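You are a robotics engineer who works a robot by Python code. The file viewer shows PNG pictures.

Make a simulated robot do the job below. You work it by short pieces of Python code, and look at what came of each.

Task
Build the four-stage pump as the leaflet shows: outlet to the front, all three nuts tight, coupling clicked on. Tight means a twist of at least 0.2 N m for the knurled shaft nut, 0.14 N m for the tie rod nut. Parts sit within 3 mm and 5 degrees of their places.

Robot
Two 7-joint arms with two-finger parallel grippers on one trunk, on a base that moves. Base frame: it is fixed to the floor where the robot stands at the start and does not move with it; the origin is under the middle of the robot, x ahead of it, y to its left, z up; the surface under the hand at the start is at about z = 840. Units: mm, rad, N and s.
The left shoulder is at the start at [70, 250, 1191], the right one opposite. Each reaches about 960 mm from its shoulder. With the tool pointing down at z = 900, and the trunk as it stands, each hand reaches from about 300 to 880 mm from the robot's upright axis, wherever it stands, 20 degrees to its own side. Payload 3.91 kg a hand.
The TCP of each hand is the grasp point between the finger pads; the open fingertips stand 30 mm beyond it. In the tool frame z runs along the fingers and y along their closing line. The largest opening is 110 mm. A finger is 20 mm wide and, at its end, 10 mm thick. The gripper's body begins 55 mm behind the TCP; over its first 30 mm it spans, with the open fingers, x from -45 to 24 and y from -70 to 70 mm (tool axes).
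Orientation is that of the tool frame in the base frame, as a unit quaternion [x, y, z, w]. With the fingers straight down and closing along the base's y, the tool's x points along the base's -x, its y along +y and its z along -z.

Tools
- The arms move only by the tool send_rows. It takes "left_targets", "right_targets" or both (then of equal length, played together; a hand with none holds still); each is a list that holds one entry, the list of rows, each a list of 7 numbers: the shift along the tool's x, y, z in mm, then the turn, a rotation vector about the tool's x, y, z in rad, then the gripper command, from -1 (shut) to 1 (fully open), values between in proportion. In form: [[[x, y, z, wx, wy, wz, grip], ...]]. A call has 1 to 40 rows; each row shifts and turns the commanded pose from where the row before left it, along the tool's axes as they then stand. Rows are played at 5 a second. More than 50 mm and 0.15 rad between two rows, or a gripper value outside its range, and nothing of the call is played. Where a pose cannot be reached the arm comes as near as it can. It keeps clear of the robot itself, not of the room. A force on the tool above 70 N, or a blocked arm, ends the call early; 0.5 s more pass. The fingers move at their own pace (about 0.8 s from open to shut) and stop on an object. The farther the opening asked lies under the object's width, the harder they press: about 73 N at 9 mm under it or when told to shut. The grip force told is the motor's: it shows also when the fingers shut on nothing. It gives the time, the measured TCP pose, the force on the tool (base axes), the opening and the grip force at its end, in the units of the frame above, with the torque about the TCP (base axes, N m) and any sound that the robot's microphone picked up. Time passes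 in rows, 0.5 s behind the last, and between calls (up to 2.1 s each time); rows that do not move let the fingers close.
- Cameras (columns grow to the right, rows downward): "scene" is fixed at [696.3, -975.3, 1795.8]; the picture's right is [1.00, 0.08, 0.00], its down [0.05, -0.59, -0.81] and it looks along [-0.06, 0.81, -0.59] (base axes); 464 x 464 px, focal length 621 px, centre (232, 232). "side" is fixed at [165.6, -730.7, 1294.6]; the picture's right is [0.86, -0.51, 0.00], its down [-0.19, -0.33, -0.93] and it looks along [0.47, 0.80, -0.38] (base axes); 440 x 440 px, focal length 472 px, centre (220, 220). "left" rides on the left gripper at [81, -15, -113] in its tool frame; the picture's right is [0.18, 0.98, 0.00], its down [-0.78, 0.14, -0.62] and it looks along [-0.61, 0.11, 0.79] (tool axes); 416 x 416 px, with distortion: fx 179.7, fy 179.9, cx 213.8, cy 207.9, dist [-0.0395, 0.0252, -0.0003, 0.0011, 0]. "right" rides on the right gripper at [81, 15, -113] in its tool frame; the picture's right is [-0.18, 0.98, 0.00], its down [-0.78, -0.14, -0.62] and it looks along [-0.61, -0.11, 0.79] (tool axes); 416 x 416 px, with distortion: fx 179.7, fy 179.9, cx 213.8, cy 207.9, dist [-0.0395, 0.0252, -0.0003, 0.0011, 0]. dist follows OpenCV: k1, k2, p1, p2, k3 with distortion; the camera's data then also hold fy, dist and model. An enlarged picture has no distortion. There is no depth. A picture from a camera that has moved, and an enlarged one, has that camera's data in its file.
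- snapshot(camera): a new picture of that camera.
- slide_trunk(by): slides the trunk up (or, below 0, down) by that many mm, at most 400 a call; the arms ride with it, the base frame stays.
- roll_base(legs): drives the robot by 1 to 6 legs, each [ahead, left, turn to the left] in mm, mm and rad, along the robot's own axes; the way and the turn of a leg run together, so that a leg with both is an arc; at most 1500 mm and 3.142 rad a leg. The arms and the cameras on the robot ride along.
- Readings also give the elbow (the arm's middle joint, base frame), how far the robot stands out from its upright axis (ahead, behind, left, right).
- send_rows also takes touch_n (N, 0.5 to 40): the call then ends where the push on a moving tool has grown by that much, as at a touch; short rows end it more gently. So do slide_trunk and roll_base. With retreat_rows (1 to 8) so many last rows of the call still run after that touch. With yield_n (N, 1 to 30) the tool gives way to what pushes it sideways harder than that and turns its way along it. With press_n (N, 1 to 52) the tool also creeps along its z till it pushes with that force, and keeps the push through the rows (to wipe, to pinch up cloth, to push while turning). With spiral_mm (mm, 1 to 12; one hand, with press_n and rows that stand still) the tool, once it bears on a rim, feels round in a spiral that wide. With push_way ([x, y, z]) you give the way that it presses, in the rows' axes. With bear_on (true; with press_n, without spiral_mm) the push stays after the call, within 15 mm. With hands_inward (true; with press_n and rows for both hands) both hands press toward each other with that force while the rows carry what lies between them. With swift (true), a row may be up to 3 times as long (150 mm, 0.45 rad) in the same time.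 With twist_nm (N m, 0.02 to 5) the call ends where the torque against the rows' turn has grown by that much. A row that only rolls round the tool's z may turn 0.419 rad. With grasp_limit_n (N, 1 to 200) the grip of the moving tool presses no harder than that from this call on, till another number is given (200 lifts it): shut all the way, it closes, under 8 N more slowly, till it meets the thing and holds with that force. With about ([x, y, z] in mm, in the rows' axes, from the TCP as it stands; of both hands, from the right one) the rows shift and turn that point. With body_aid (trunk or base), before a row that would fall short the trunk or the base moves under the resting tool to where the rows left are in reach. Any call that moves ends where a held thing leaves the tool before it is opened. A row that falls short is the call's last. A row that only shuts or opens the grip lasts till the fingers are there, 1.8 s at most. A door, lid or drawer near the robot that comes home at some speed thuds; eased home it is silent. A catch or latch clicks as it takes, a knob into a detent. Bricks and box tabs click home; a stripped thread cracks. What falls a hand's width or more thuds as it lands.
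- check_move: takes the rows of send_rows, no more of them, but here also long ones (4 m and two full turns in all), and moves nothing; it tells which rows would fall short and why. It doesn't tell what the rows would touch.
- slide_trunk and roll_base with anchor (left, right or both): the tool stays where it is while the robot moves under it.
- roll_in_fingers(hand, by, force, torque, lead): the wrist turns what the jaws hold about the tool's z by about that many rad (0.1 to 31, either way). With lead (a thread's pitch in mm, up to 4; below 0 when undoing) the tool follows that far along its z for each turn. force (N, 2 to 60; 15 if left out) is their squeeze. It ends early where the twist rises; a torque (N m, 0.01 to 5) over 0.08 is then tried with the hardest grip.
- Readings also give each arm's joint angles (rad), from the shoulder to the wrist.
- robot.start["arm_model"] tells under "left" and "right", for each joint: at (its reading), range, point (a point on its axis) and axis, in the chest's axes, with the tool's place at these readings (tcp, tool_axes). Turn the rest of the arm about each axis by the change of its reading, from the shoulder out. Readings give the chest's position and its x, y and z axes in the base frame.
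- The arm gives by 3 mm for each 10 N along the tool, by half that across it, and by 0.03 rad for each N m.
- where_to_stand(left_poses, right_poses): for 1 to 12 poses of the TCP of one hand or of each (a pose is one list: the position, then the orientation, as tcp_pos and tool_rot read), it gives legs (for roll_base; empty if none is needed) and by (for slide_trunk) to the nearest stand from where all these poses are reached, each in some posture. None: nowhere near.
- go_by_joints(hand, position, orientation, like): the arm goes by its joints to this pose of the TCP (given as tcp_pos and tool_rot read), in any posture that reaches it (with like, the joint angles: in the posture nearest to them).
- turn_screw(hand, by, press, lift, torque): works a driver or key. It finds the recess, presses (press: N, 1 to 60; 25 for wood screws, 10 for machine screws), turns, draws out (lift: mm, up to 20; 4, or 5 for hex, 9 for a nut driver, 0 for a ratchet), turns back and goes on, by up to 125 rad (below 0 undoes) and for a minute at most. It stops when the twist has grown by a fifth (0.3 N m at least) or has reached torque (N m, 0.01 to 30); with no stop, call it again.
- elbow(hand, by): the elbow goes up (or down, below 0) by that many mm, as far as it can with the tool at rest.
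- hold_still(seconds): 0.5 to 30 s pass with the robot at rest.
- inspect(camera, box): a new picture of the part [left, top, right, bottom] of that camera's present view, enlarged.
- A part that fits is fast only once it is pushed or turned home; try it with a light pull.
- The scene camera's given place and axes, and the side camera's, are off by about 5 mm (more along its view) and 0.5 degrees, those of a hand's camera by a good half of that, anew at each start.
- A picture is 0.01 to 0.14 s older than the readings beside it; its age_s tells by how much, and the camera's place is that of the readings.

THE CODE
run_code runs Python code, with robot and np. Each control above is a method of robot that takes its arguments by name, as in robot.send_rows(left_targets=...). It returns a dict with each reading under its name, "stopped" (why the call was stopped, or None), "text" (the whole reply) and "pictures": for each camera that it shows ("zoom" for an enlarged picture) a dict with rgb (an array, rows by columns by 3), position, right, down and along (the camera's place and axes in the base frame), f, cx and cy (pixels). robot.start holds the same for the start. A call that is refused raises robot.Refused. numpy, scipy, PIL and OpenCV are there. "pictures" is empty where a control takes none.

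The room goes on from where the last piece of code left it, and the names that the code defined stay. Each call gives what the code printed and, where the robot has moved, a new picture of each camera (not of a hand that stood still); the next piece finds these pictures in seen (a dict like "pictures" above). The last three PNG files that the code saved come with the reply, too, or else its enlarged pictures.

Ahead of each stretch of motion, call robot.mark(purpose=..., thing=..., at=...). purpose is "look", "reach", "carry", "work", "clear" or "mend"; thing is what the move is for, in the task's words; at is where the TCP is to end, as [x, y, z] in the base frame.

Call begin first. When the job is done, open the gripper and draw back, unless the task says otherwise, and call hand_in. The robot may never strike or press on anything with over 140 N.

Request:
begin()

```text
The code runs in /workdir/runs/start0.
t: 0.0
left_tcp_pos: [399.9, 477.0, 1272.4]
left_tool_rot: [0.001, 1.0, -0.002, 0.0]
left_ft_force: [0.6, -0.2, 0.5]
left_moment: [-0.01, -0.02, -0.01]
left_opening: 110.5
left_grasp_force: 0.0
left_joint angles: [0.183, 2.075, 0.202, 1.897, 2.178, -1.749, 0.391]
left_elbow: [51.6, 597.8, 1388.0]
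right_tcp_pos: [575.8, 51.2, 1251.9]
right_tool_rot: [0.0, 1.0, 0.0, -0.001]
right_ft_force: [0.0, 0.4, -0.4]
right_moment: [0.0, 0.02, 0.0]
right_opening: 110.2
right_grasp_force: 0.0
right_joint angles: [1.848, 0.106, -1.281, 1.306, -1.374, 1.941, -1.866]
right_elbow: [453.3, -271.8, 1306.9]
trunk travel left (down, up): [-626.0, 314.0]
robot x, y, heading: [-2.2, 0.9, 0.003]
stands out: [625.0, 290.0, 684.0, 349.0]
chest position: [4.8, 2.9, 1190.5]
chest axes: [[1.0, 0.0, -0.0032], [0.0, 1.0, -0.0018], [0.0032, 0.0018, 1.0]]
at 0 s; pictures: scene, right, left, side
```

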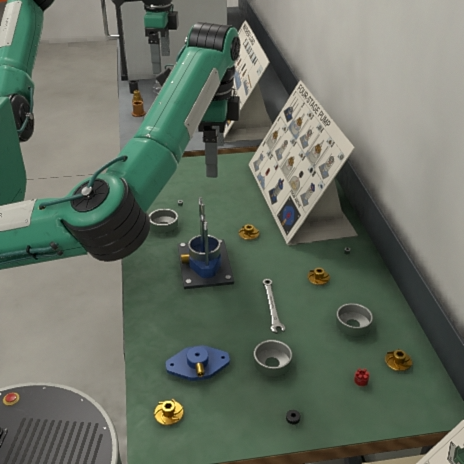

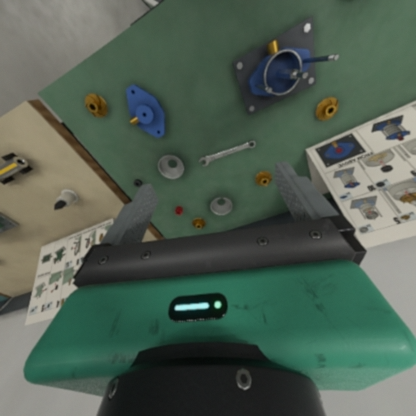

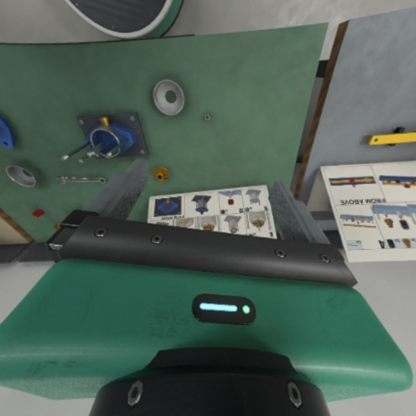

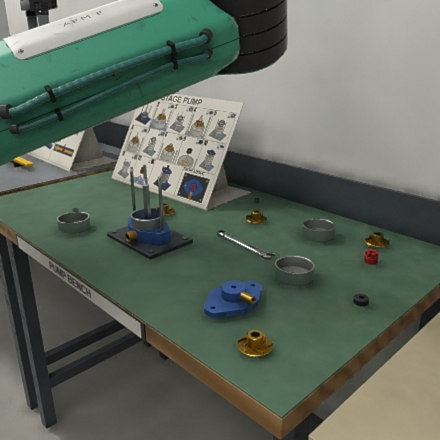

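```python
r=robot.inspect(camera="side", box=[105,85,250,215])
print(r['text'])
r=robot.inspect(camera="scene", box=[240,75,360,250])
r=robot.inspect(camera="left", box=[140,175,285,250])
print(robot.start.keys())
print(robot.start['arm_model'])
```

```text
3.03 times; it has an f, cx and cy of its own
dict_keys(['stopped', 'text', 't', 'left_tcp_pos', 'left_tool_rot', 'left_ft_force', 'left_moment', 'left_opening', 'left_grasp_force', 'left_joint angles', 'left_elbow', 'right_tcp_pos', 'right_tool_rot', 'right_ft_force', 'right_moment', 'right_opening', 'right_grasp_force', 'right_joint angles', 'right_elbow', 'trunk travel left (down, up)', 'robot x, y, heading', 'stands out', 'chest position', 'chest axes', 'pictures', 'arm_model'])
{'left': {'at': [0.18274, 2.07502, 0.20281, 1.89752, 2.17887, -1.74934, 0.39078], 'range': [[-1.15192, 2.96706], [-0.40143, 2.56563], [-2.56563, 2.56563], [0.03491, 2.51327], [-2.86234, 2.86234], [-2.00713, 2.00713], [-3.00197, 3.00197]], 'point': [[66.2, 172.2, 0.9], [66.2, 247.8, 1.0], [55.4, 352.8, 58.2], [49.0, 595.7, 198.7], [161.0, 567.4, 231.6], [389.8, 473.4, 277.5], [390.1, 473.5, 222.5]], 'axis': [[0.0, -1.0, -0.0018], [0.9828, -0.0003, 0.1849], [0.0893, -0.8747, -0.4764], [0.3566, 0.4747, -0.8047], [-0.9095, 0.3736, -0.1826], [-0.3793, -0.9253, -0.0039], [-0.0061, -0.0017, 1.0]], 'slides': [False, False, False, False, False, False, False], 'tcp': [391.0, 473.8, 87.5], 'tool_axes': [[-1.0, -0.0018, -0.0061], [-0.0018, 1.0, 0.0017], [0.0061, 0.0017, -1.0]]}, 'right': {'at': [1.84865, 0.10647, -1.28125, 1.30568, -1.37392, 1.94098, -1.86523], 'range': [[-1.15192, 2.96706], [-0.40143, 2.56563], [-2.56563, 2.56563], [0.03491, 2.51327], [-2.86234, 2.86234], [-2.00713, 2.00713], [-3.00197, 3.00197]], 'point': [[66.2, -176.6, 0.2], [66.2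, -252.2, 0.1], [180.8, -265.0, 33.2], [448.7, -275.9, 116.5], [498.8, -177.4, 163.5], [566.3, 46.8, 255.6], [566.6, 47.0, 200.6]], 'axis': [[0.0, -1.0, -0.0018], [0.2775, 0.0018, -0.9607], [0.9553, -0.1068, 0.2757], [-0.2951, -0.2856, 0.9118], [0.2683, 0.8911, 0.366], [-0.957, 0.29, -0.0044], [0.0055, 0.003, -1.0]], 'slides': [False, False, False, False, False, False, False], 'tcp': [567.3, 47.4, 65.6], 'tool_axes': [[-1.0, -0.0002, -0.0055], [-0.0002, 1.0, 0.003], [0.0055, 0.003, -1.0]]}}
at 0 s; pictures: 002_zoom.png, 003_zoom.png, 004_zoom.png
```

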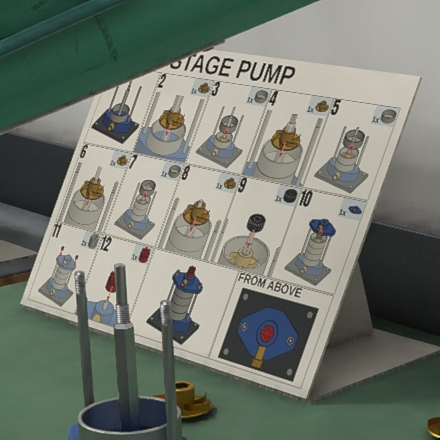

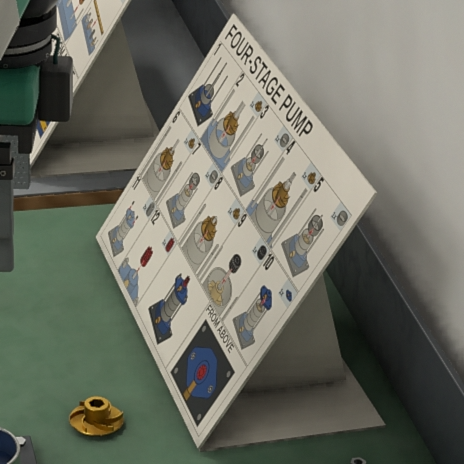

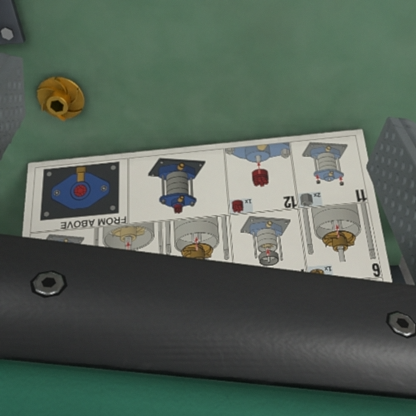

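```python
from PIL import Image
import cv2
def Z(cam,box,name=None,up=1):
    r=robot.inspect(camera=cam,box=[float(b) for b in box])
    p=r['pictures']['zoom']
    if name:
        im=Image.fromarray(p['rgb'])
        if up!=1: im=im.resize((int(im.width*up),int(im.height*up)),Image.LANCZOS)
        im.save(name)
    return p
def mont(ps,name,cols=2,up=1):
    ims=[p['rgb'] if isinstance(p,dict) else p for p in ps]
    h=max(i.shape[0] for i in ims); w=max(i.shape[1] for i in ims)
    rows=(len(ims)+cols-1)//cols
    M=np.zeros((rows*h,cols*w,3),np.uint8)
    for k,i in enumerate(ims):
        M[(k//cols)*h:(k//cols)*h+i.shape[0],(k%cols)*w:(k%cols)*w+i.shape[1]]=i
    im=Image.fromarray(M)
    if up!=1: im=im.resize((int(im.width*up),int(im.height*up)),Image.LANCZOS)
    im.save(name)
ps=[Z('side',[x,y,x+50,y+50]) for y in (98,132,160) for x in (120,155,190)]
mont(ps,'a.png',3)
print(ps[0].keys(), ps[0]['rgb'].shape)
```

```text
dict_keys(['position', 'right', 'down', 'along', 'f', 'cx', 'cy', 'age_s', 'rgb']) (440, 440, 3)
at 0 s; pictures: a.png
```

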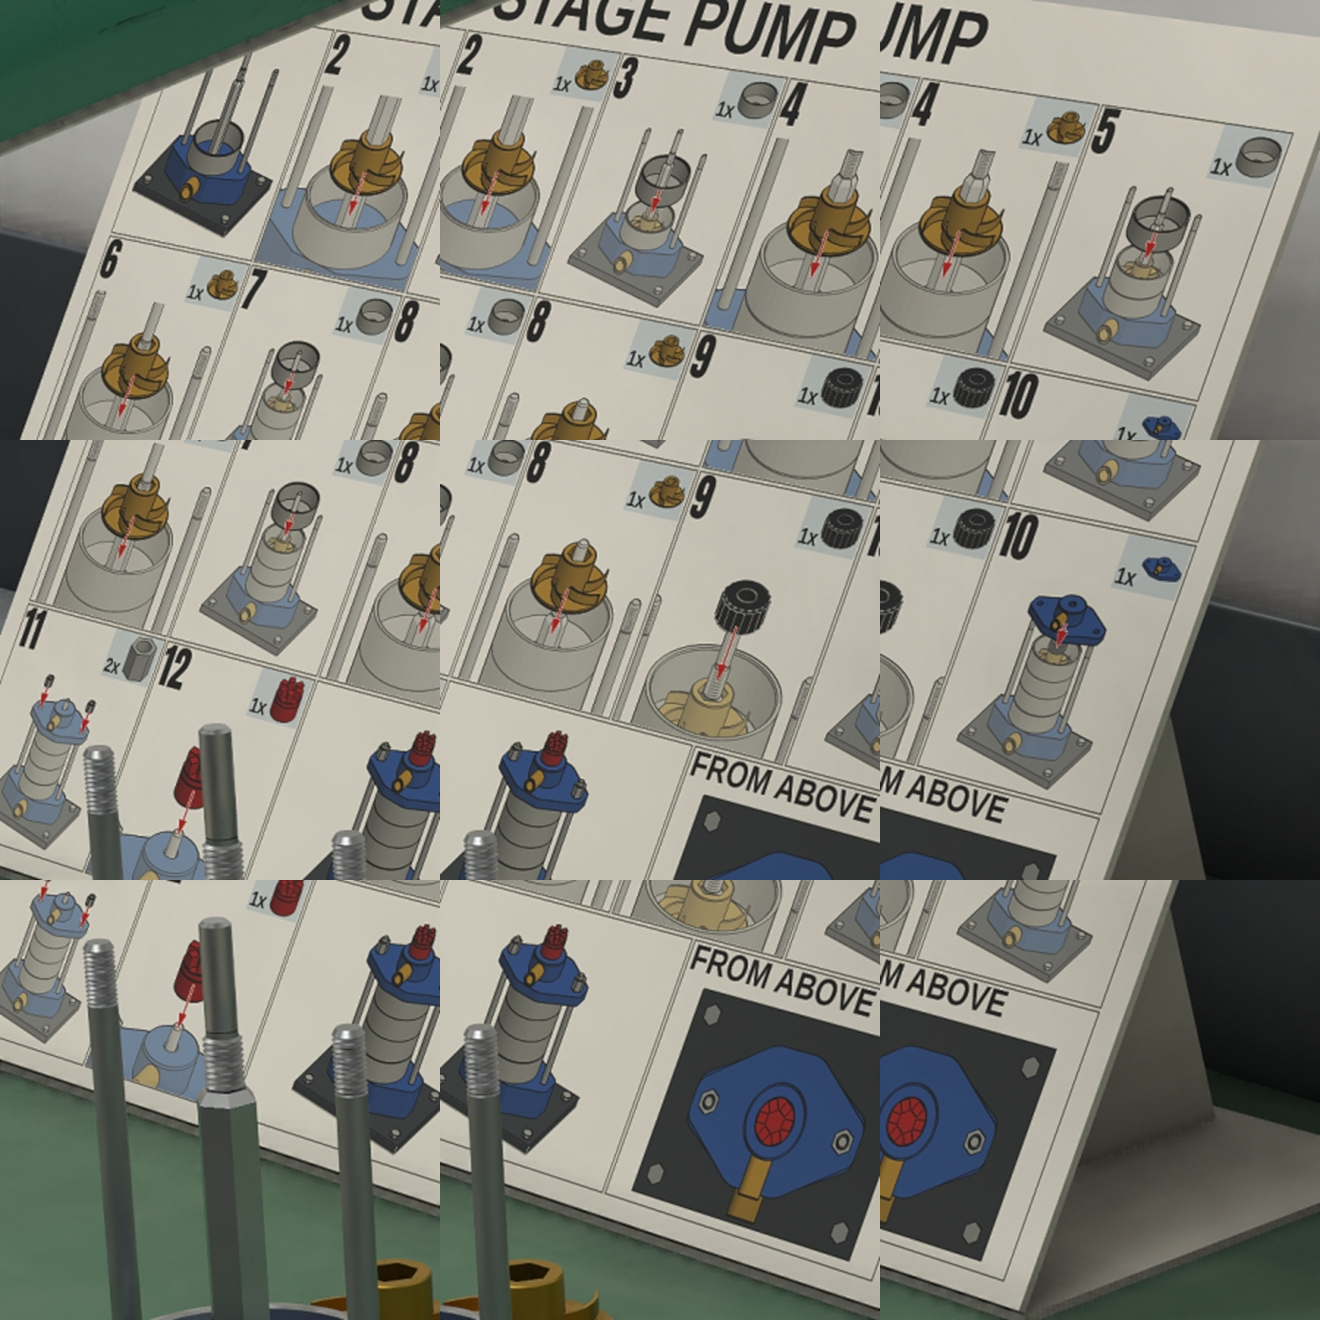

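```python
pa=Z('side',[100,155,200,260]); pb=Z('scene',[160,190,260,290]); pc=Z('right',[230,10,345,120]); pd=Z('left',[55,95,155,185])
mont([pa,pb,pc,pd],'a.png',2,1.4)
def B(c,s): return [c[0]-s,c[1]-s,c[0]+s,c[1]+s]
sc={'imp1':(248,232),'imp2':(318,276),'imp3':(398,360),'imp4':(168,411),'cas1':(163,219),'cas2':(354,318),'cas3':(272,356),'head':(198,362),'knurl':(293,416),'coup':(362,377),'nut1':(180,202),'nut2':(347,250),'wr':(273,305)}
sd={'imp1':(168,209),'imp2':(256,216),'imp3':(377,240),'imp4':(255,343),'cas1':(73,222),'cas2':(319,229),'cas3':(294,269),'head':(233,299),'knurl':(361,299),'coup':(371,257),'nut1':(75,209),'nut2':(256,200),'wr':(245,243)}
sz={'head':38,'wr':36,'cas1':24,'cas2':24,'cas3':24,'nut1':10,'nut2':10,'knurl':14,'coup':14}
ZS={k:Z('scene',B(v,sz.get(k,20))) for k,v in sc.items()}
ZD={k:Z('side',B(v,sz.get(k,20))) for k,v in sd.items()}
mont(list(ZS.values()),'b.png',4,0.8); mont(list(ZD.values()),'c.png',4,0.8)
```

```text
at 0 s; pictures: a.png, b.png, c.png
```

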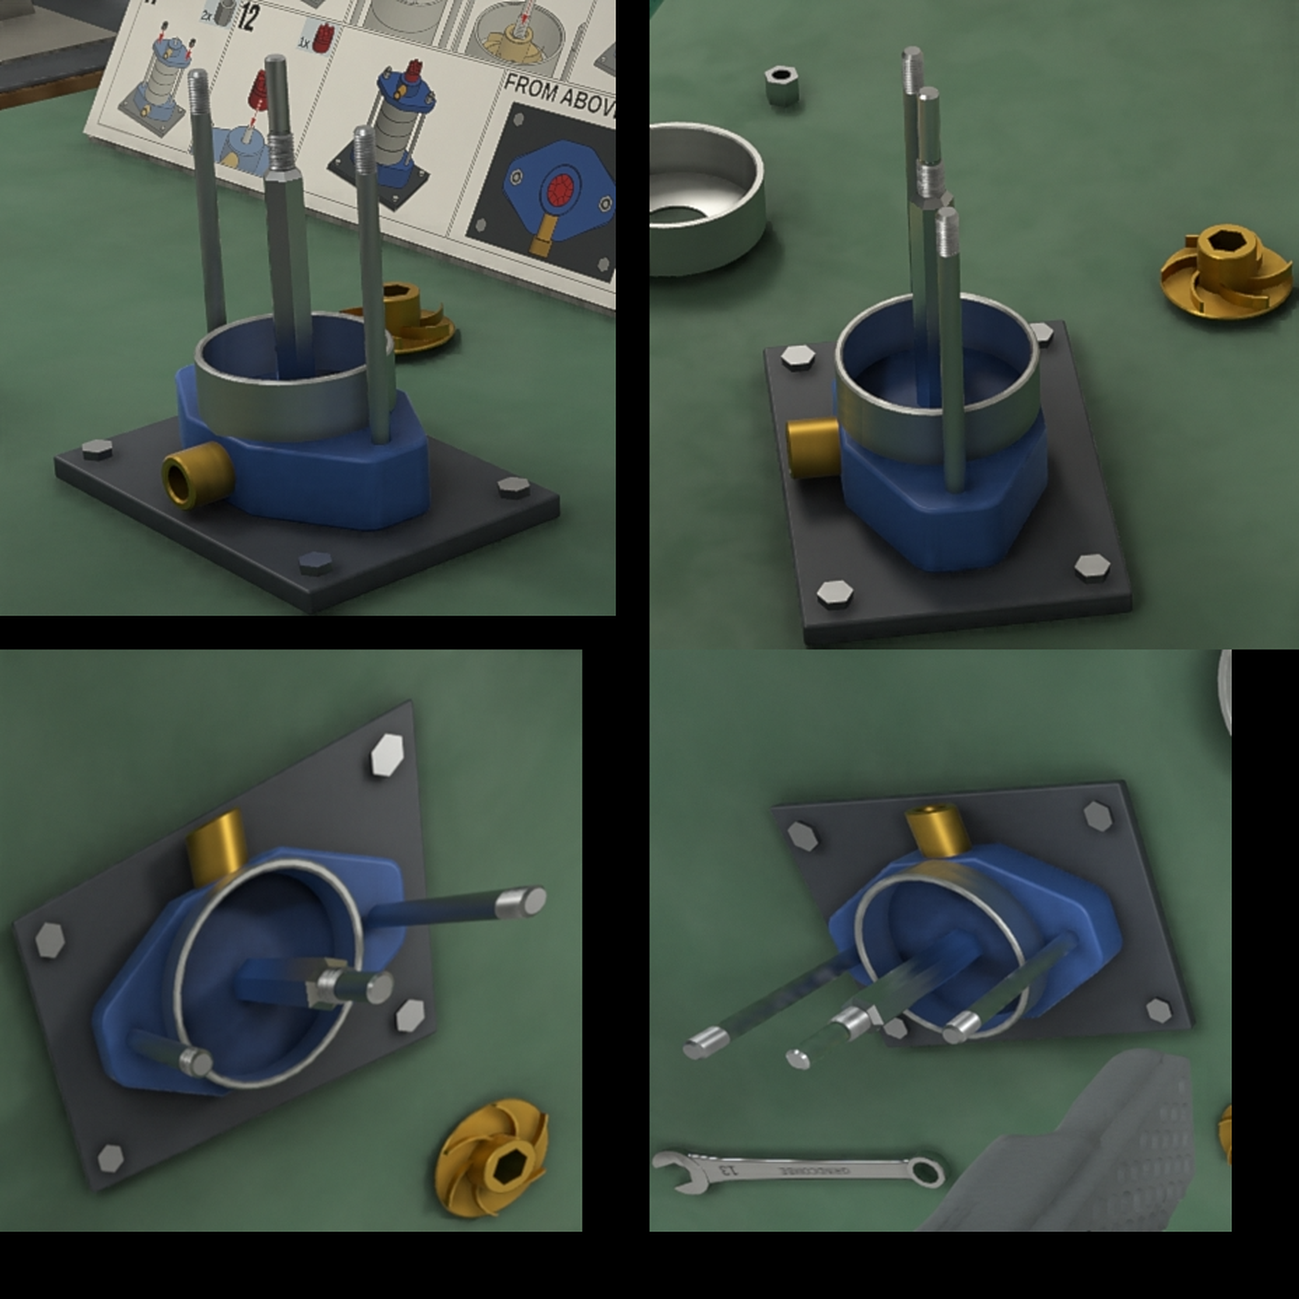

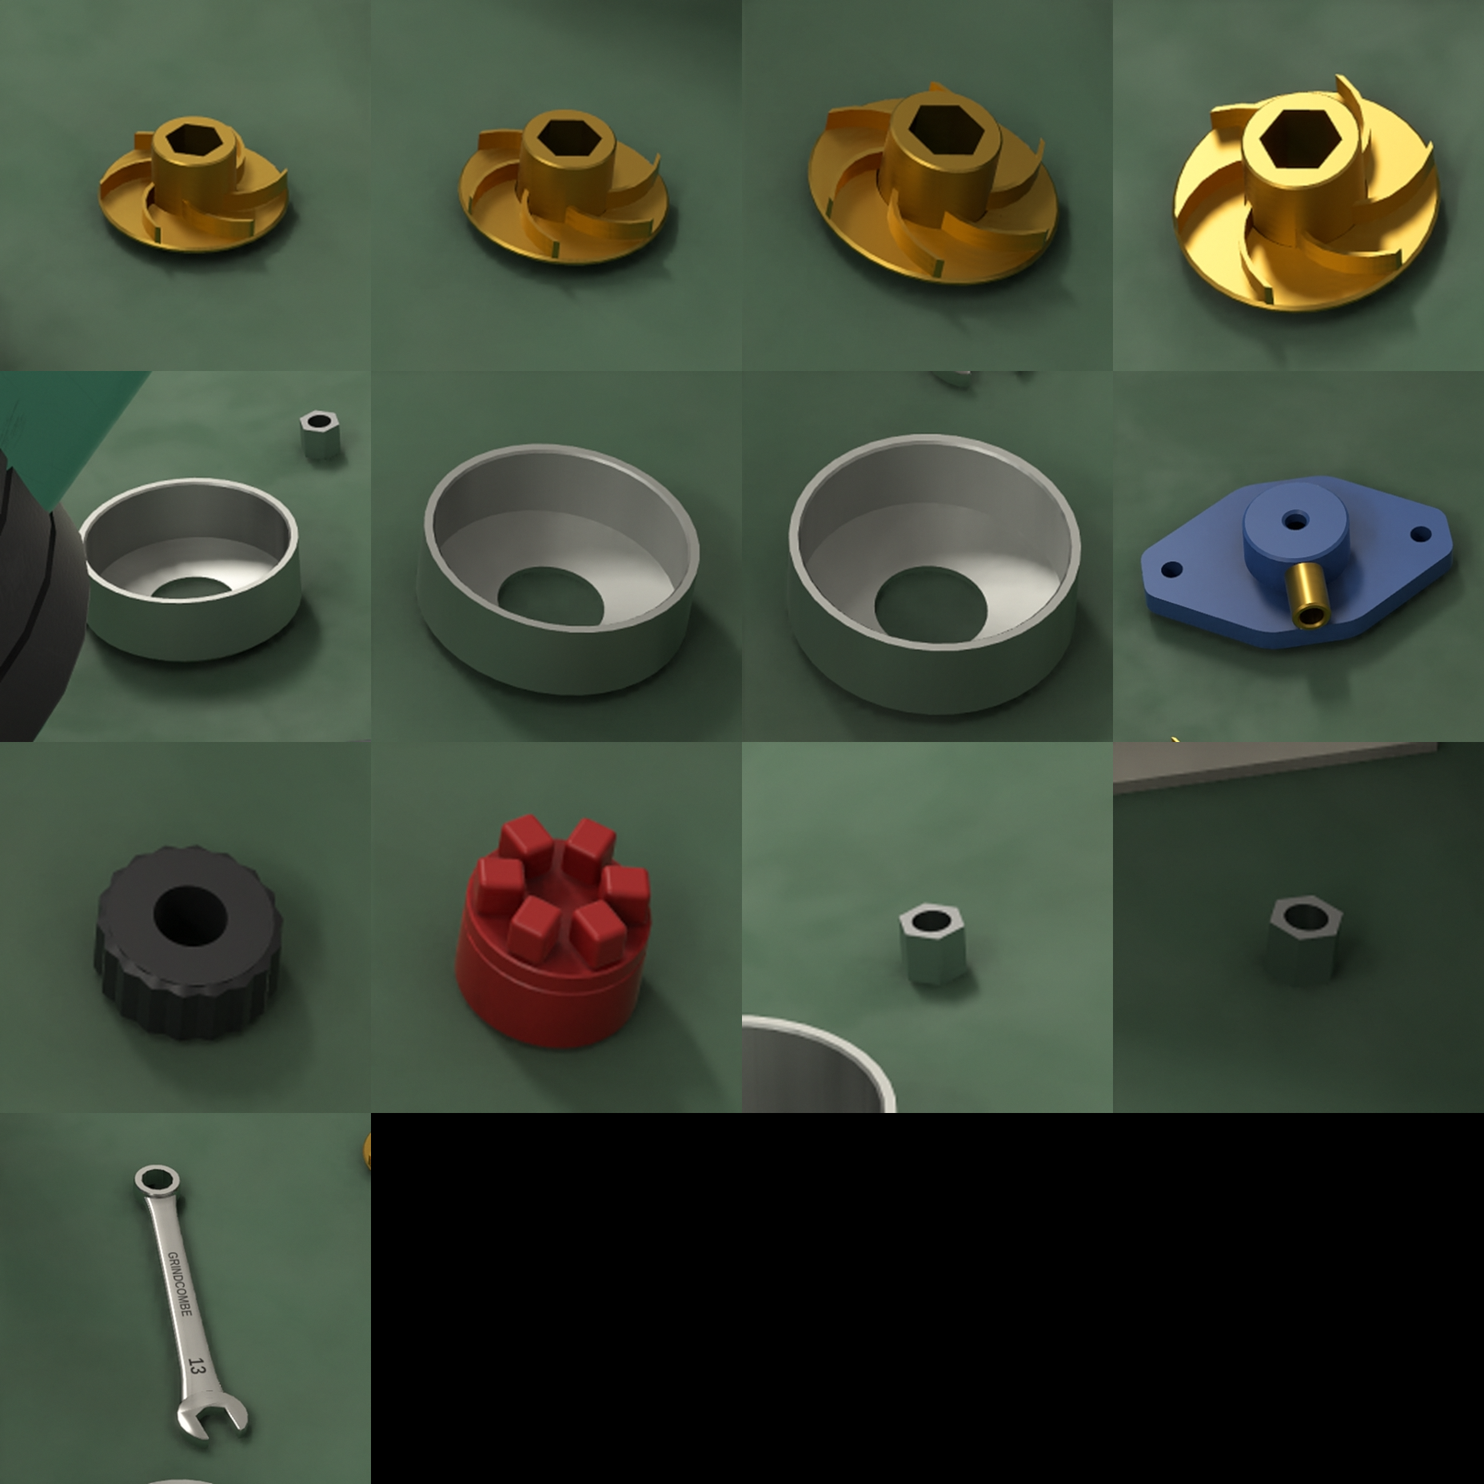

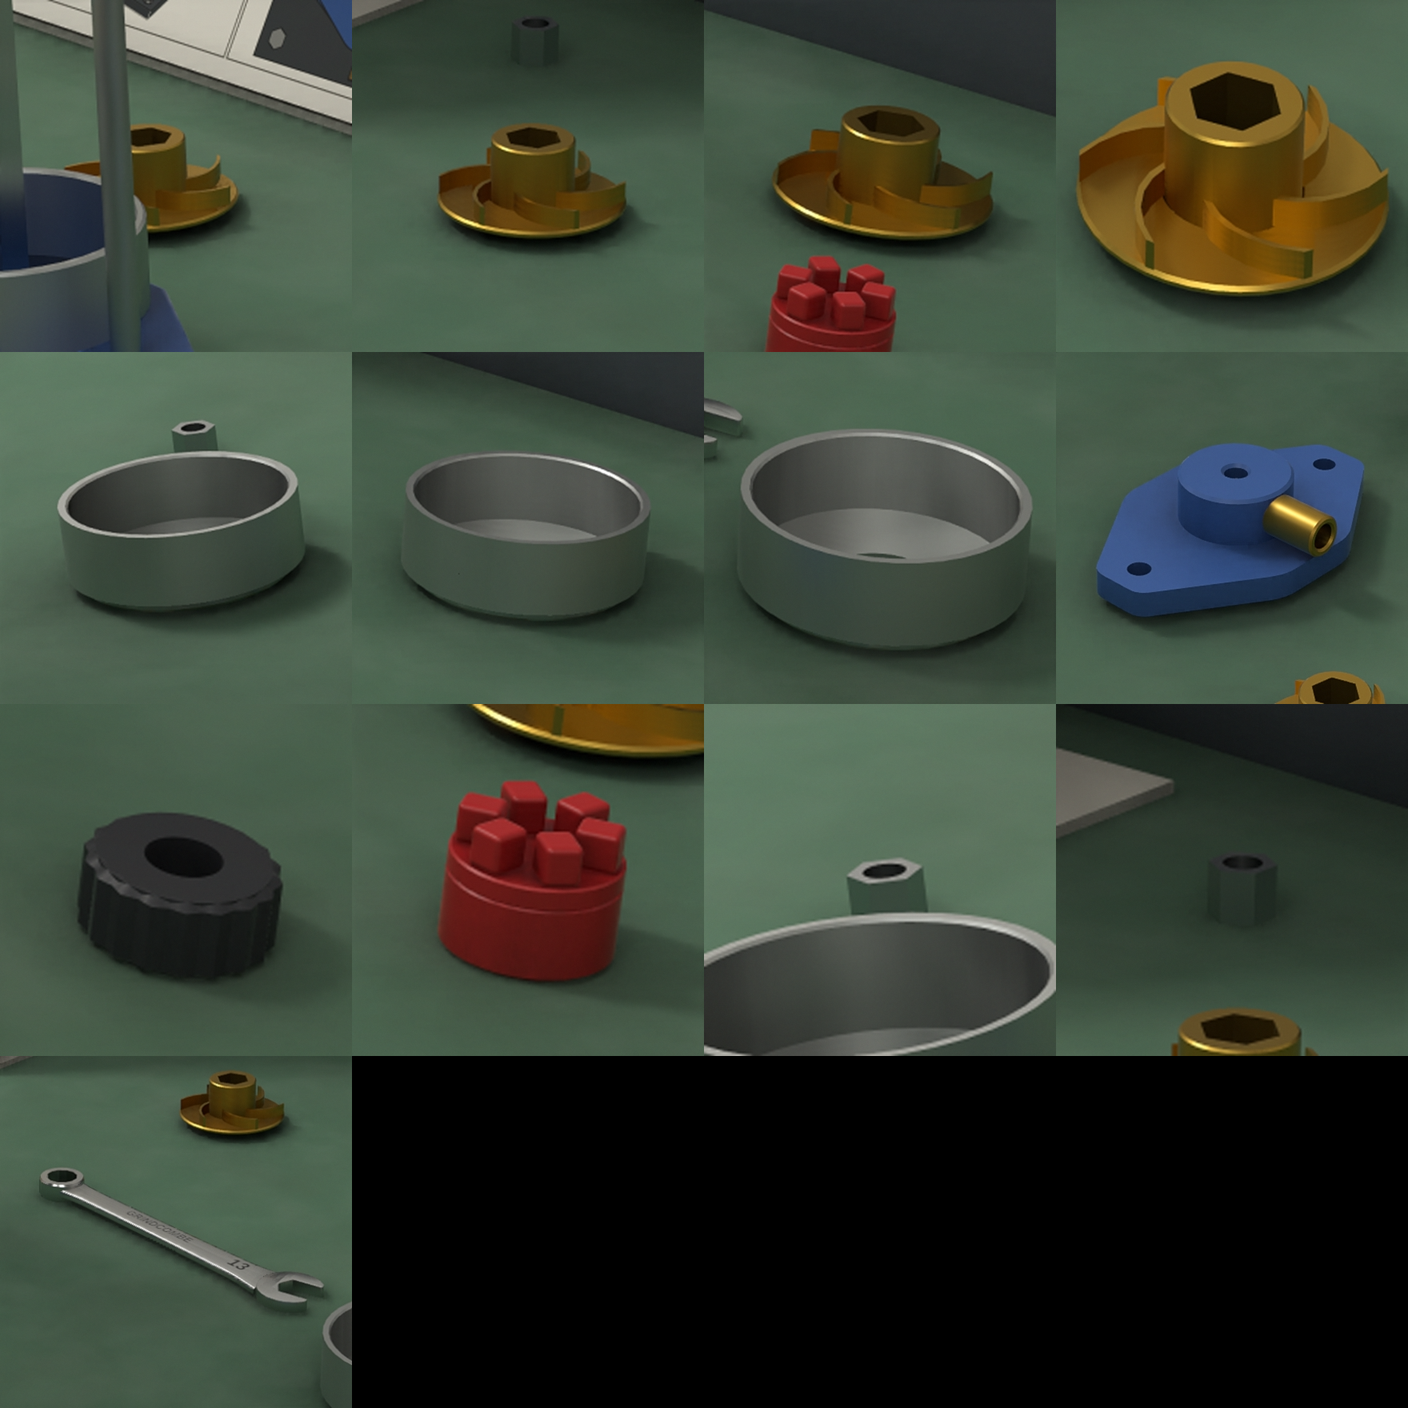

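```python
from scipy.spatial.transform import Rotation as Rot
from scipy.optimize import least_squares
np.set_printoptions(precision=2,suppress=True,linewidth=160)
def camR(p): return np.array([p['right'],p['down'],p['along']],float)
def proj(p,X):
    X=np.atleast_2d(np.array(X,float)); c=(X-np.array(p['position']))@camR(p).T
    x=c[:,0]/c[:,2]; y=c[:,1]/c[:,2]
    if p.get('dist') is not None:
        k1,k2,p1,p2,k3=p['dist']; r2=x*x+y*y; k=1+k1*r2+k2*r2*r2+k3*r2**3
        x,y=x*k+2*p1*x*y+p2*(r2+2*x*x), y*k+p1*(r2+2*y*y)+2*p2*x*y
    return np.stack([p['f']*x+p['cx'],p.get('fy',p['f'])*y+p['cy']],1)
def ray(p,uv):
    d=np.array([(uv[0]-p['cx'])/p['f'],(uv[1]-p['cy'])/p.get('fy',p['f']),1.0])@camR(p)
    return np.array(p['position'],float),d/np.linalg.norm(d)
def tri(obs):
    A=np.zeros((3,3));b=np.zeros(3)
    rs=[ray(p,uv) for p,uv in obs]
    for o,d in rs:
        M=np.eye(3)-np.outer(d,d);A+=M;b+=M@o
    X=np.linalg.solve(A,b)
    return X,[round(float(np.linalg.norm(np.cross(X-o,d))),2) for o,d in rs]
def onz(p,uv,z):
    o,d=ray(p,uv); return o+d*(z-o[2])/d[2]
for k in ('scene','side','left','right'):
    print(k,{a:b for a,b in robot.start['pictures'][k].items() if a!='rgb'})
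print({a:b for a,b in pc.items() if a!='rgb'})
print({a:b for a,b in pa.items() if a!='rgb'})
def m(u,v,w): return ((u/0.8)%w,(v/0.8)%w)
S={'imp1':(194,140),'imp2':(569,138),'imp3':(946,130),'imp4':(1300,139),'cas1':(189,540),'cas2':(561,538),'cas3':(935,542),'head':(1296,520),'knurl':(190,916),'coup':(563,880),'nut1':(932,921),'nut2':(1306,917)}
D={'imp1':(150,137),'imp2':(533,139),'imp3':(891,124),'imp4':(1235,101),'cas1':(178,494),'cas2':(528,498),'cas3':(886,496),'head':(1235,471),'knurl':(183,858),'coup':(541,815),'nut1':(885,871),'nut2':(1242,862)}
P0={}
for k in S:
    X,e=tri([(ZS[k],m(*S[k],464)),(ZD[k],m(*D[k],440))]);P0[k]=X;print(k,X,e)
def m2(u,v): return ((u/1.4)%464,(v/1.4)%464)
for k,o in {'shaft':[(275,58),(929,92),(378,986),(797,1058)],'rodL':[(197,72),(911,51),(533,901),(954,1031)],'rodR':[(364,129),(947,212),(200,1063),(695,1048)],
  'b1':[(97,447),(798,354),(387,754),(1098,816)],'b2':[(315,560),(835,591),(50,940),(803,836)],'b3':[(514,485),(1092,565),(110,1158),(895,1028)]}.items():
    ob=[(p,m2(*uv)) for p,uv in zip((pa,pb,pc,pd),o)]
    X,e=tri(ob);P0[k]=X;print(k,X,e,tri(ob[:2]),tri(ob[2:]))
```

```text
scene {'position': array([ 696.3, -975.3, 1795.8]), 'right': array([1.  , 0.08, 0.  ]), 'down': array([ 0.05, -0.59, -0.81]), 'along': array([-0.06,  0.81, -0.59]), 'f': 620.7, 'cx': 232.0, 'cy': 232.0, 'age_s': 0.034}
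side {'position': array([ 165.6, -730.7, 1294.6]), 'right': array([ 0.86, -0.51,  0.  ]), 'down': array([-0.19, -0.33, -0.93]), 'along': array([ 0.47,  0.8 , -0.38]), 'f': 472.5, 'cx': 220.0, 'cy': 220.0, 'age_s': 0.037}
left {'position': array([ 320.1,  464.4, 1384.3]), 'right': array([-0.18,  0.98,  0.  ]), 'down': array([0.78, 0.14, 0.62]), 'along': array([ 0.61,  0.11, -0.79]), 'f': 179.7, 'cx': 213.8, 'cy': 207.9, 'fy': 179.9, 'dist': array([-0.04,  0.03, -0.  ,  0.  ,  0.  ]), 'model': 'radial', 'age_s': 0.045}
right {'position': array([ 494.5,   66.6, 1364.2]), 'right': array([ 0.18,  0.98, -0.  ]), 'down': array([ 0.78, -0.14,  0.61]), 'along': array([ 0.6 , -0.11, -0.79]), 'f': 179.7, 'cx': 213.8, 'cy': 207.9, 'fy': 179.9, 'dist': array([-0.04,  0.03, -0.  ,  0.  ,  0.  ]), 'model': 'radial', 'age_s': 0.016}
{'position': array([ 494.5,   66.6, 1364.2]), 'right': array([ 0.18,  0.98, -0.  ]), 'down': array([ 0.78, -0.14,  0.61]), 'along': array([ 0.6 , -0.11, -0.79]), 'f': 640.2, 'cx': -57.5, 'cy': 720.9, 'age_s': 0.016}
{'position': array([ 165.6, -730.7, 1294.6]), 'right': array([ 0.86, -0.51,  0.  ]), 'down': array([-0.19, -0.33, -0.93]), 'along': array([ 0.47,  0.8 , -0.38]), 'f': 1979.9, 'cx': 513.3, 'cy': 272.4, 'age_s': 0.037}
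imp1 [635.53 338.57 859.41] [3.56, 3.56]
imp2 [812.15 173.91 859.24] [3.43, 3.43]
imp3 [965.48 -81.24 861.37] [2.61, 2.61]
imp4 [ 519.21 -243.07  857.64] [2.12, 2.12]
cas1 [405.32 368.09 859.87] [4.49, 4.49]
cas2 [882.39  21.56 863.99] [2.94, 2.94]
cas3 [ 709.75 -102.71  862.6 ] [2.62, 2.62]
head [ 558.49 -119.3   866.73] [2.75, 2.75]
knurl [ 751.83 -237.79  847.77] [2.0, 2.0]
coup [ 885.69 -137.06  860.61] [2.78, 2.78]
nut1 [435.23 468.   844.94] [4.41, 4.41]
nut2 [886.94 279.53 847.98] [3.81, 3.81]
shaft [ 530.37  204.45 1013.5 ] [3.2, 7.17, 4.59, 2.9] (array([ 534.49,  207.64, 1012.3 ]), [4.12, 4.12]) (array([ 526.01,  205.11, 1015.74]), [0.23, 0.23])
rodL [517.73 255.89 996.94] [3.63, 6.78, 4.01, 3.63] (array([521.66, 257.34, 996.7 ]), [3.99, 3.99]) (array([513.53, 256.4 , 998.37]), [0.38, 0.38])
rodR [542.56 154.17 997.35] [3.45, 6.57, 4.13, 3.08] (array([546.54, 156.48, 996.75]), [3.81, 3.81]) (array([538.43, 154.92, 998.91]), [0.04, 0.04])
b1 [467.48 263.63 848.99] [2.85, 7.24, 4.79, 3.24] (array([471.81, 267.57, 846.65]), [3.67, 3.67]) (array([463.23, 263.88, 851.8 ]), [0.3, 0.3])
b2 [501.67 123.25 849.54] [2.73, 6.61, 4.2, 3.03] (array([505.78, 127.14, 847.08]), [3.41, 3.41]) (array([497.71, 124.09, 852.44]), [0.12, 0.12])
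b3 [593.74 145.57 848.93] [3.12, 5.75, 4.51, 2.06] (array([597.46, 147.92, 847.83]), [3.29, 3.29]) (array([589.41, 146.5 , 852.33]), [0.74, 0.74])
at 0 s; pictures: none, as the robot has not moved
```

```python
cur=dict(robot.start['pictures'])
def ZX(cam,X,half_mm,minhalf=6):
    p=cur[cam]; X=np.array(X,float)
    uv=proj(p,X)[0]; d=(X-p['position'])@p['along']
    s=max(half_mm*p['f']/d,minhalf); n=p['rgb'].shape[0]
    u=min(max(uv[0],s),n-s); v=min(max(uv[1],s),n-s)
    q=Z(cam,[round(u-s),round(v-s),round(u-s)+round(2*s),round(v-s)+round(2*s)]); q['cam']=cam
    return q
ZR={k:ZX('right',P0[k]-[0,0,8],h) for k,h in dict(imp1=45,imp2=45,imp3=45,imp4=50,cas2=55,cas3=55,head=90,knurl=30,coup=30,b1=25,b2=25,b3=25).items()}
ZL={k:ZX('left',P0[k]-[0,0,8],h) for k,h in dict(imp1=45,cas1=60,cas3=70,nut1=25,coup=40,b1=25,b2=25,shaft=30).items()}
mont(list(ZR.values()),'a.png',4,0.8); mont(list(ZL.values()),'b.png',4,0.8)
ZP={}
for c in ('scene','side','right','left'):
    ZP[c,'top']=ZX(c,P0['shaft']-[0,0,28],38)
    ZP[c,'cup']=ZX(c,P0['shaft']-[0,0,125],62)
mont([ZP[c,k] for k in('top','cup') for c in ('scene','side','right','left')],'c.png',4)
```

```text
at 0 s; pictures: a.png, b.png, c.png
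```

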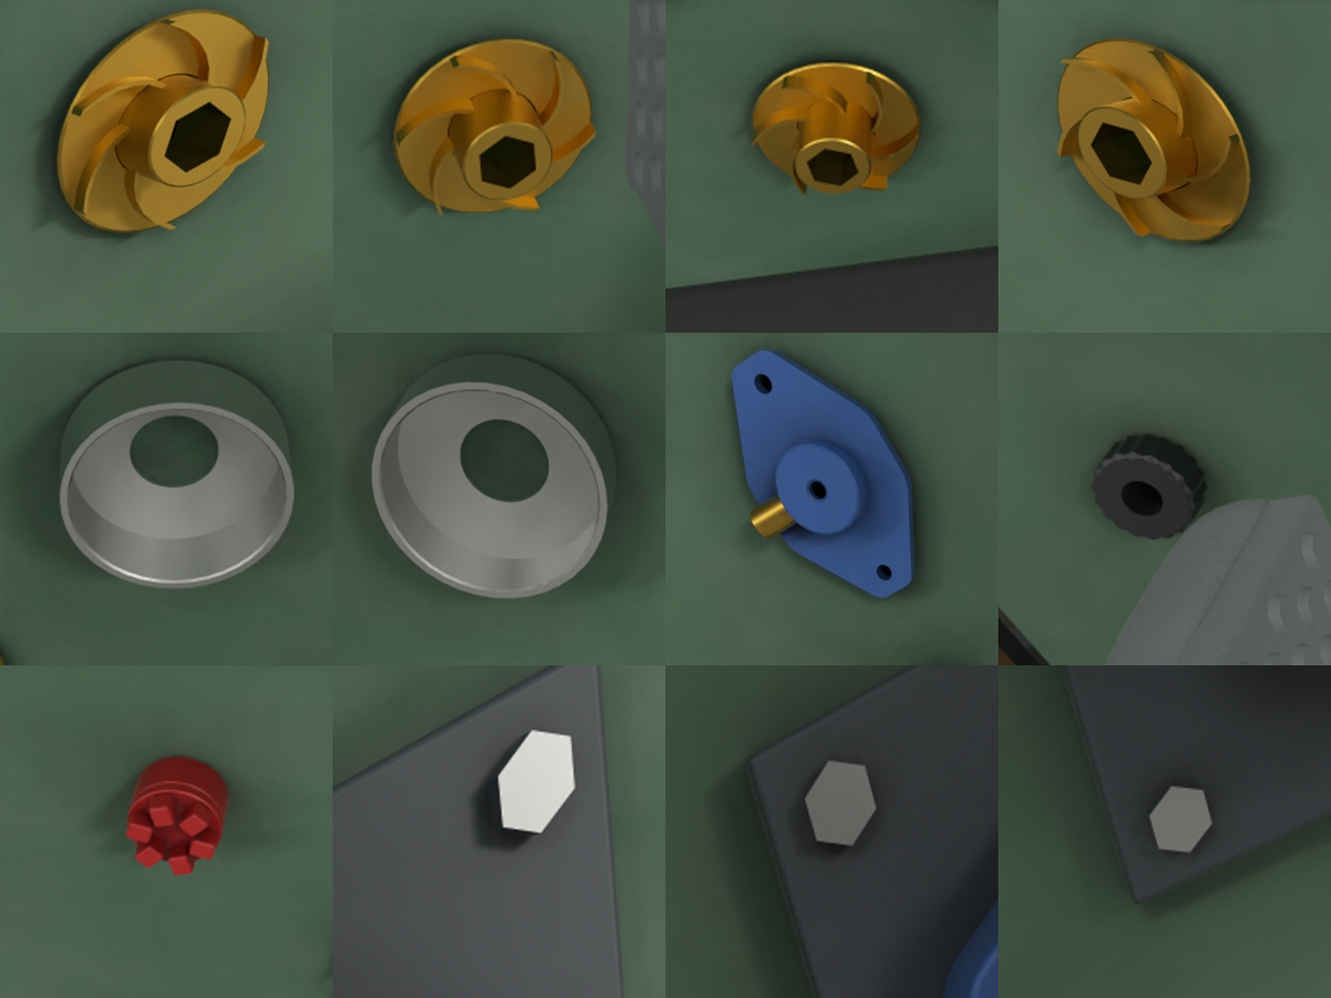

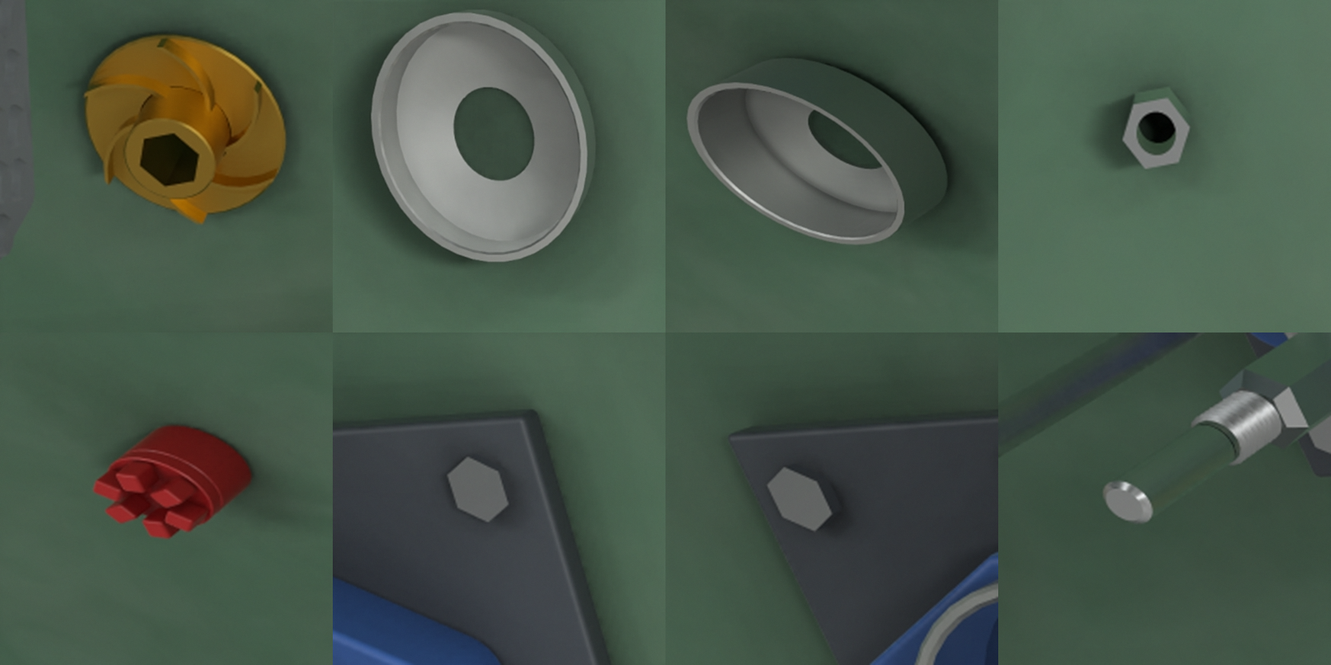

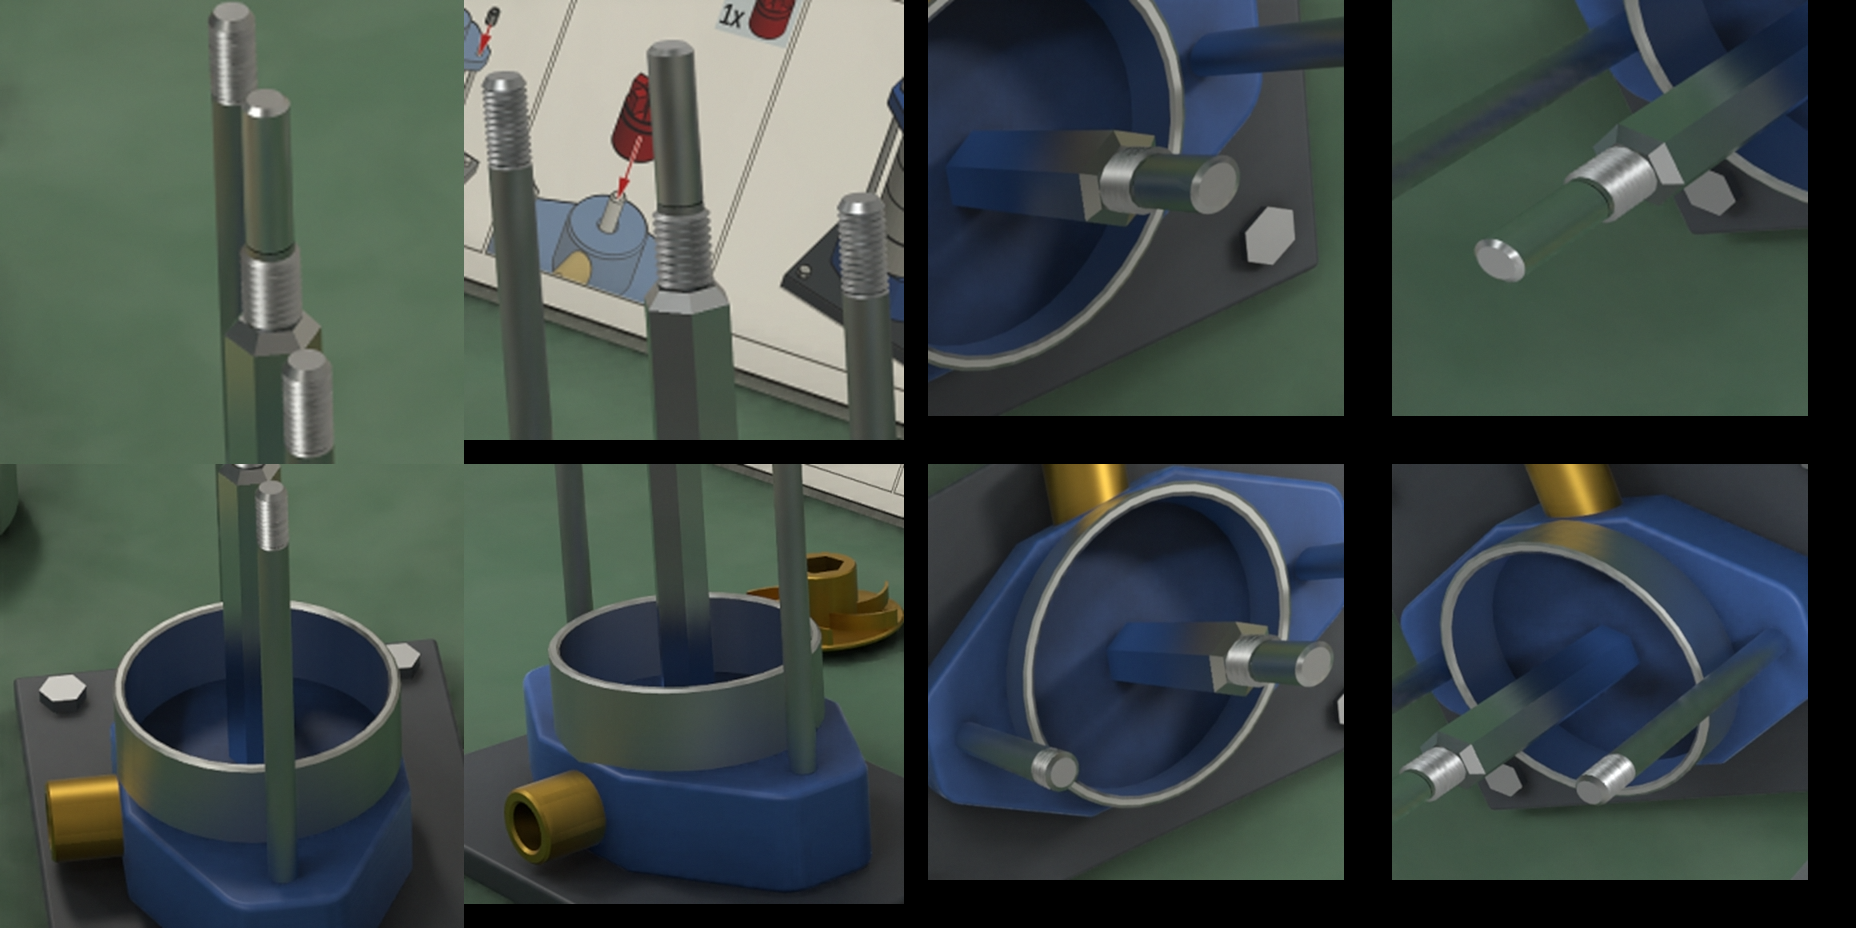

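```python
from scipy.ndimage import map_coordinates, gaussian_filter
for k in ZS: ZS[k]['cam']='scene'; ZD[k]['cam']='side'
pa['cam']='side';pb['cam']='scene';pc['cam']='right';pd['cam']='left'
CC={c:np.zeros(6) for c in ('scene','side','right','left')}
def fix(p,cc=None):
    c=(cc or CC)[p['cam']]; R=camR(p)
    q=dict(p); q['position']=np.array(p['position'])+c[:3]@R
    R2=Rot.from_rotvec(c[3:]/1000).as_matrix().T@R
    q['right'],q['down'],q['along']=R2
    return q
OBS=[]
for k in S:
    if k=='coup': continue
    OBS+= [(k,ZS[k],m(*S[k],464)),(k,ZD[k],m(*D[k],440))]
for k,uv in dict(imp1=(197.5,137),imp2=(508,162),imp3=(832,167),imp4=(1121,154),cas2=(177,495.5),cas3=(490,490),head=(818,489),knurl=(1142,498),b1=(536.5,781),b2=(840,803),b3=(1181,819)).items(): OBS.append((k,ZR[k],m(*uv,416)))
for k,uv in dict(imp1=(169.5,159),cas1=(479.5,137),cas3=(796,164),nut1=(1156,133),b1=(478,489),b2=(799.5,498.5),shaft=(1127,503)).items(): OBS.append((k,ZL[k],m(*uv,416)))
for k,o in {'b1':[(97,445),(798,353)],'b2':[(315,558),(835,591)],'b3':[(514,484),(1092,565)]}.items():
    OBS+=[(k,pa,m2(*o[0])),(k,pb,m2(*o[1]))]
OBS+=[('shaft',ZP['scene','top'],(267,99)),('shaft',ZP['side','top'],(670-464,45)),('shaft',ZP['right','top'],(1216-928,184)),
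 ('rodL',ZP['scene','top'],(231,11)),('rodL',ZP['side','top'],(504-464,75)),('rodL',ZP['left','cup'],(1592-1392,792-464)),('rodL',pc,m2(535,901)),
 ('rodR',ZP['scene','top'],(307,360)),('rodR',ZP['side','top'],(860-464,198)),('rodR',ZP['right','cup'],(1063-928,772-464))]
names=sorted({o[0] for o in OBS}); cams=list(CC)
PR={'scene':[5,5,8,8.7,8.7,8.7],'side':[5,5,8,8.7,8.7,8.7],'right':[2.5,2.5,4,4.5,4.5,4.5],'left':[2.5,2.5,4,4.5,4.5,4.5]}
def res(x):
    cc={c:x[6*i:6*i+6] for i,c in enumerate(cams)}; X={n:x[24+3*i:27+3*i] for i,n in enumerate(names)}
    r=[cc[c]/(np.array(PR[c])*0.7) for c in cams]
    for k,p,uv in OBS: r.append((proj(fix(p,cc),X[k])[0]-uv)/(5 if k.startswith('cas') else 1.2))
    for g in (['imp1','imp2','imp3','imp4'],['b1','b2','b3'],['nut1','nut2'],['rodL','rodR']):
        z=np.array([X[n][2] for n in g]); r.append((z-z.mean())/0.1)
    return np.concatenate(r)
s=least_squares(res,np.concatenate([np.zeros(24)]+[P0[n] for n in names]))
for i,c in enumerate(cams): CC[c]=s.x[6*i:6*i+6]; print(c,CC[c])
P1={n:s.x[24+3*i:27+3*i] for i,n in enumerate(names)}
for n in names: print(n,P1[n],[ (p['cam'],(proj(fix(p),P1[n])[0]-uv).round(1).tolist()) for k,p,uv in OBS if k==n])
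```

```text
scene [-2.77 -0.79 -2.43  4.4  -4.7  -2.77]
side [ 1.04  1.13  2.36  0.59 -5.63  0.99]
right [ 0.39  0.21  0.12 -0.11  1.27  2.05]
left [-0.2   0.06  0.27 -1.19  1.02  1.03]
b1 [463.9  265.26 852.91] [('right', [0.1, -0.2]), ('left', [-0.1, 0.3]), ('side', [0.3, 0.1]), ('scene', [0.1, 0.8])]
b2 [498.2  125.32 852.92] [('right', [-0.1, 0.0]), ('left', [0.2, -0.1]), ('side', [0.2, 0.4]), ('scene', [0.0, -0.2])]
b3 [589.48 147.82 852.9 ] [('right', [-0.2, 0.0]), ('side', [-0.3, -0.6]), ('scene', [0.1, -0.4])]
cas1 [396.38 364.2  866.37] [('scene', [-4.8, 0.6]), ('side', [-0.6, 0.5]), ('left', [0.2, 4.9])]
cas2 [874.98  25.57 865.72] [('scene', [-0.3, 0.4]), ('side', [-1.2, 0.7]), ('right', [-0.0, 1.9])]
cas3 [ 701.97 -101.59  866.1 ] [('scene', [-2.2, 0.2]), ('side', [-0.8, -0.1]), ('right', [-2.0, 3.7]), ('left', [2.5, -0.3])]
head [ 551.33 -119.7   871.08] [('scene', [-0.2, -0.3]), ('side', [-0.7, 0.5]), ('right', [-0.2, 1.4])]
imp1 [626.98 341.51 862.6 ] [('scene', [1.7, 0.6]), ('side', [-4.4, 0.3]), ('right', [-0.2, 1.6]), ('left', [-0.8, 0.3])]
imp2 [804.02 176.35 862.58] [('scene', [-0.1, 0.0]), ('side', [0.6, -1.1]), ('right', [-0.1, -0.6])]
imp3 [958.7  -76.64 862.61] [('scene', [-0.2, 0.2]), ('side', [0.3, 0.1]), ('right', [0.5, -0.2])]
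imp4 [ 512.7  -243.94  862.61] [('scene', [0.8, 0.1]), ('side', [-0.3, 0.2]), ('right', [-0.3, -0.5])]
knurl [ 744.87 -235.66  850.51] [('scene', [-0.4, 0.3]), ('side', [0.3, -0.4]), ('right', [0.6, -0.2])]
nut1 [426.5  466.36 850.71] [('scene', [-0.5, 0.4]), ('side', [0.9, -0.5]), ('left', [0.5, -0.4])]
nut2 [878.67 283.48 850.71] [('scene', [-0.2, -0.5]), ('side', [0.4, 0.4])]
rodL [ 514.35  257.41 1000.97] [('scene', [0.9, -0.2]), ('side', [-0.1, 0.7]), ('left', [-0.4, -0.6]), ('right', [0.5, -0.5])]
rodR [ 539.11  156.15 1000.94] [('scene', [-0.2, -0.6]), ('side', [0.7, 0.0]), ('right', [-0.2, -0.5])]
shaft [ 526.81  206.7  1016.95] [('left', [0.2, 0.3]), ('scene', [-1.0, -0.2]), ('side', [1.0, 0.1]), ('right', [0.0, -0.2])]
at 0 s; pictures: none, as the robot has not moved
```

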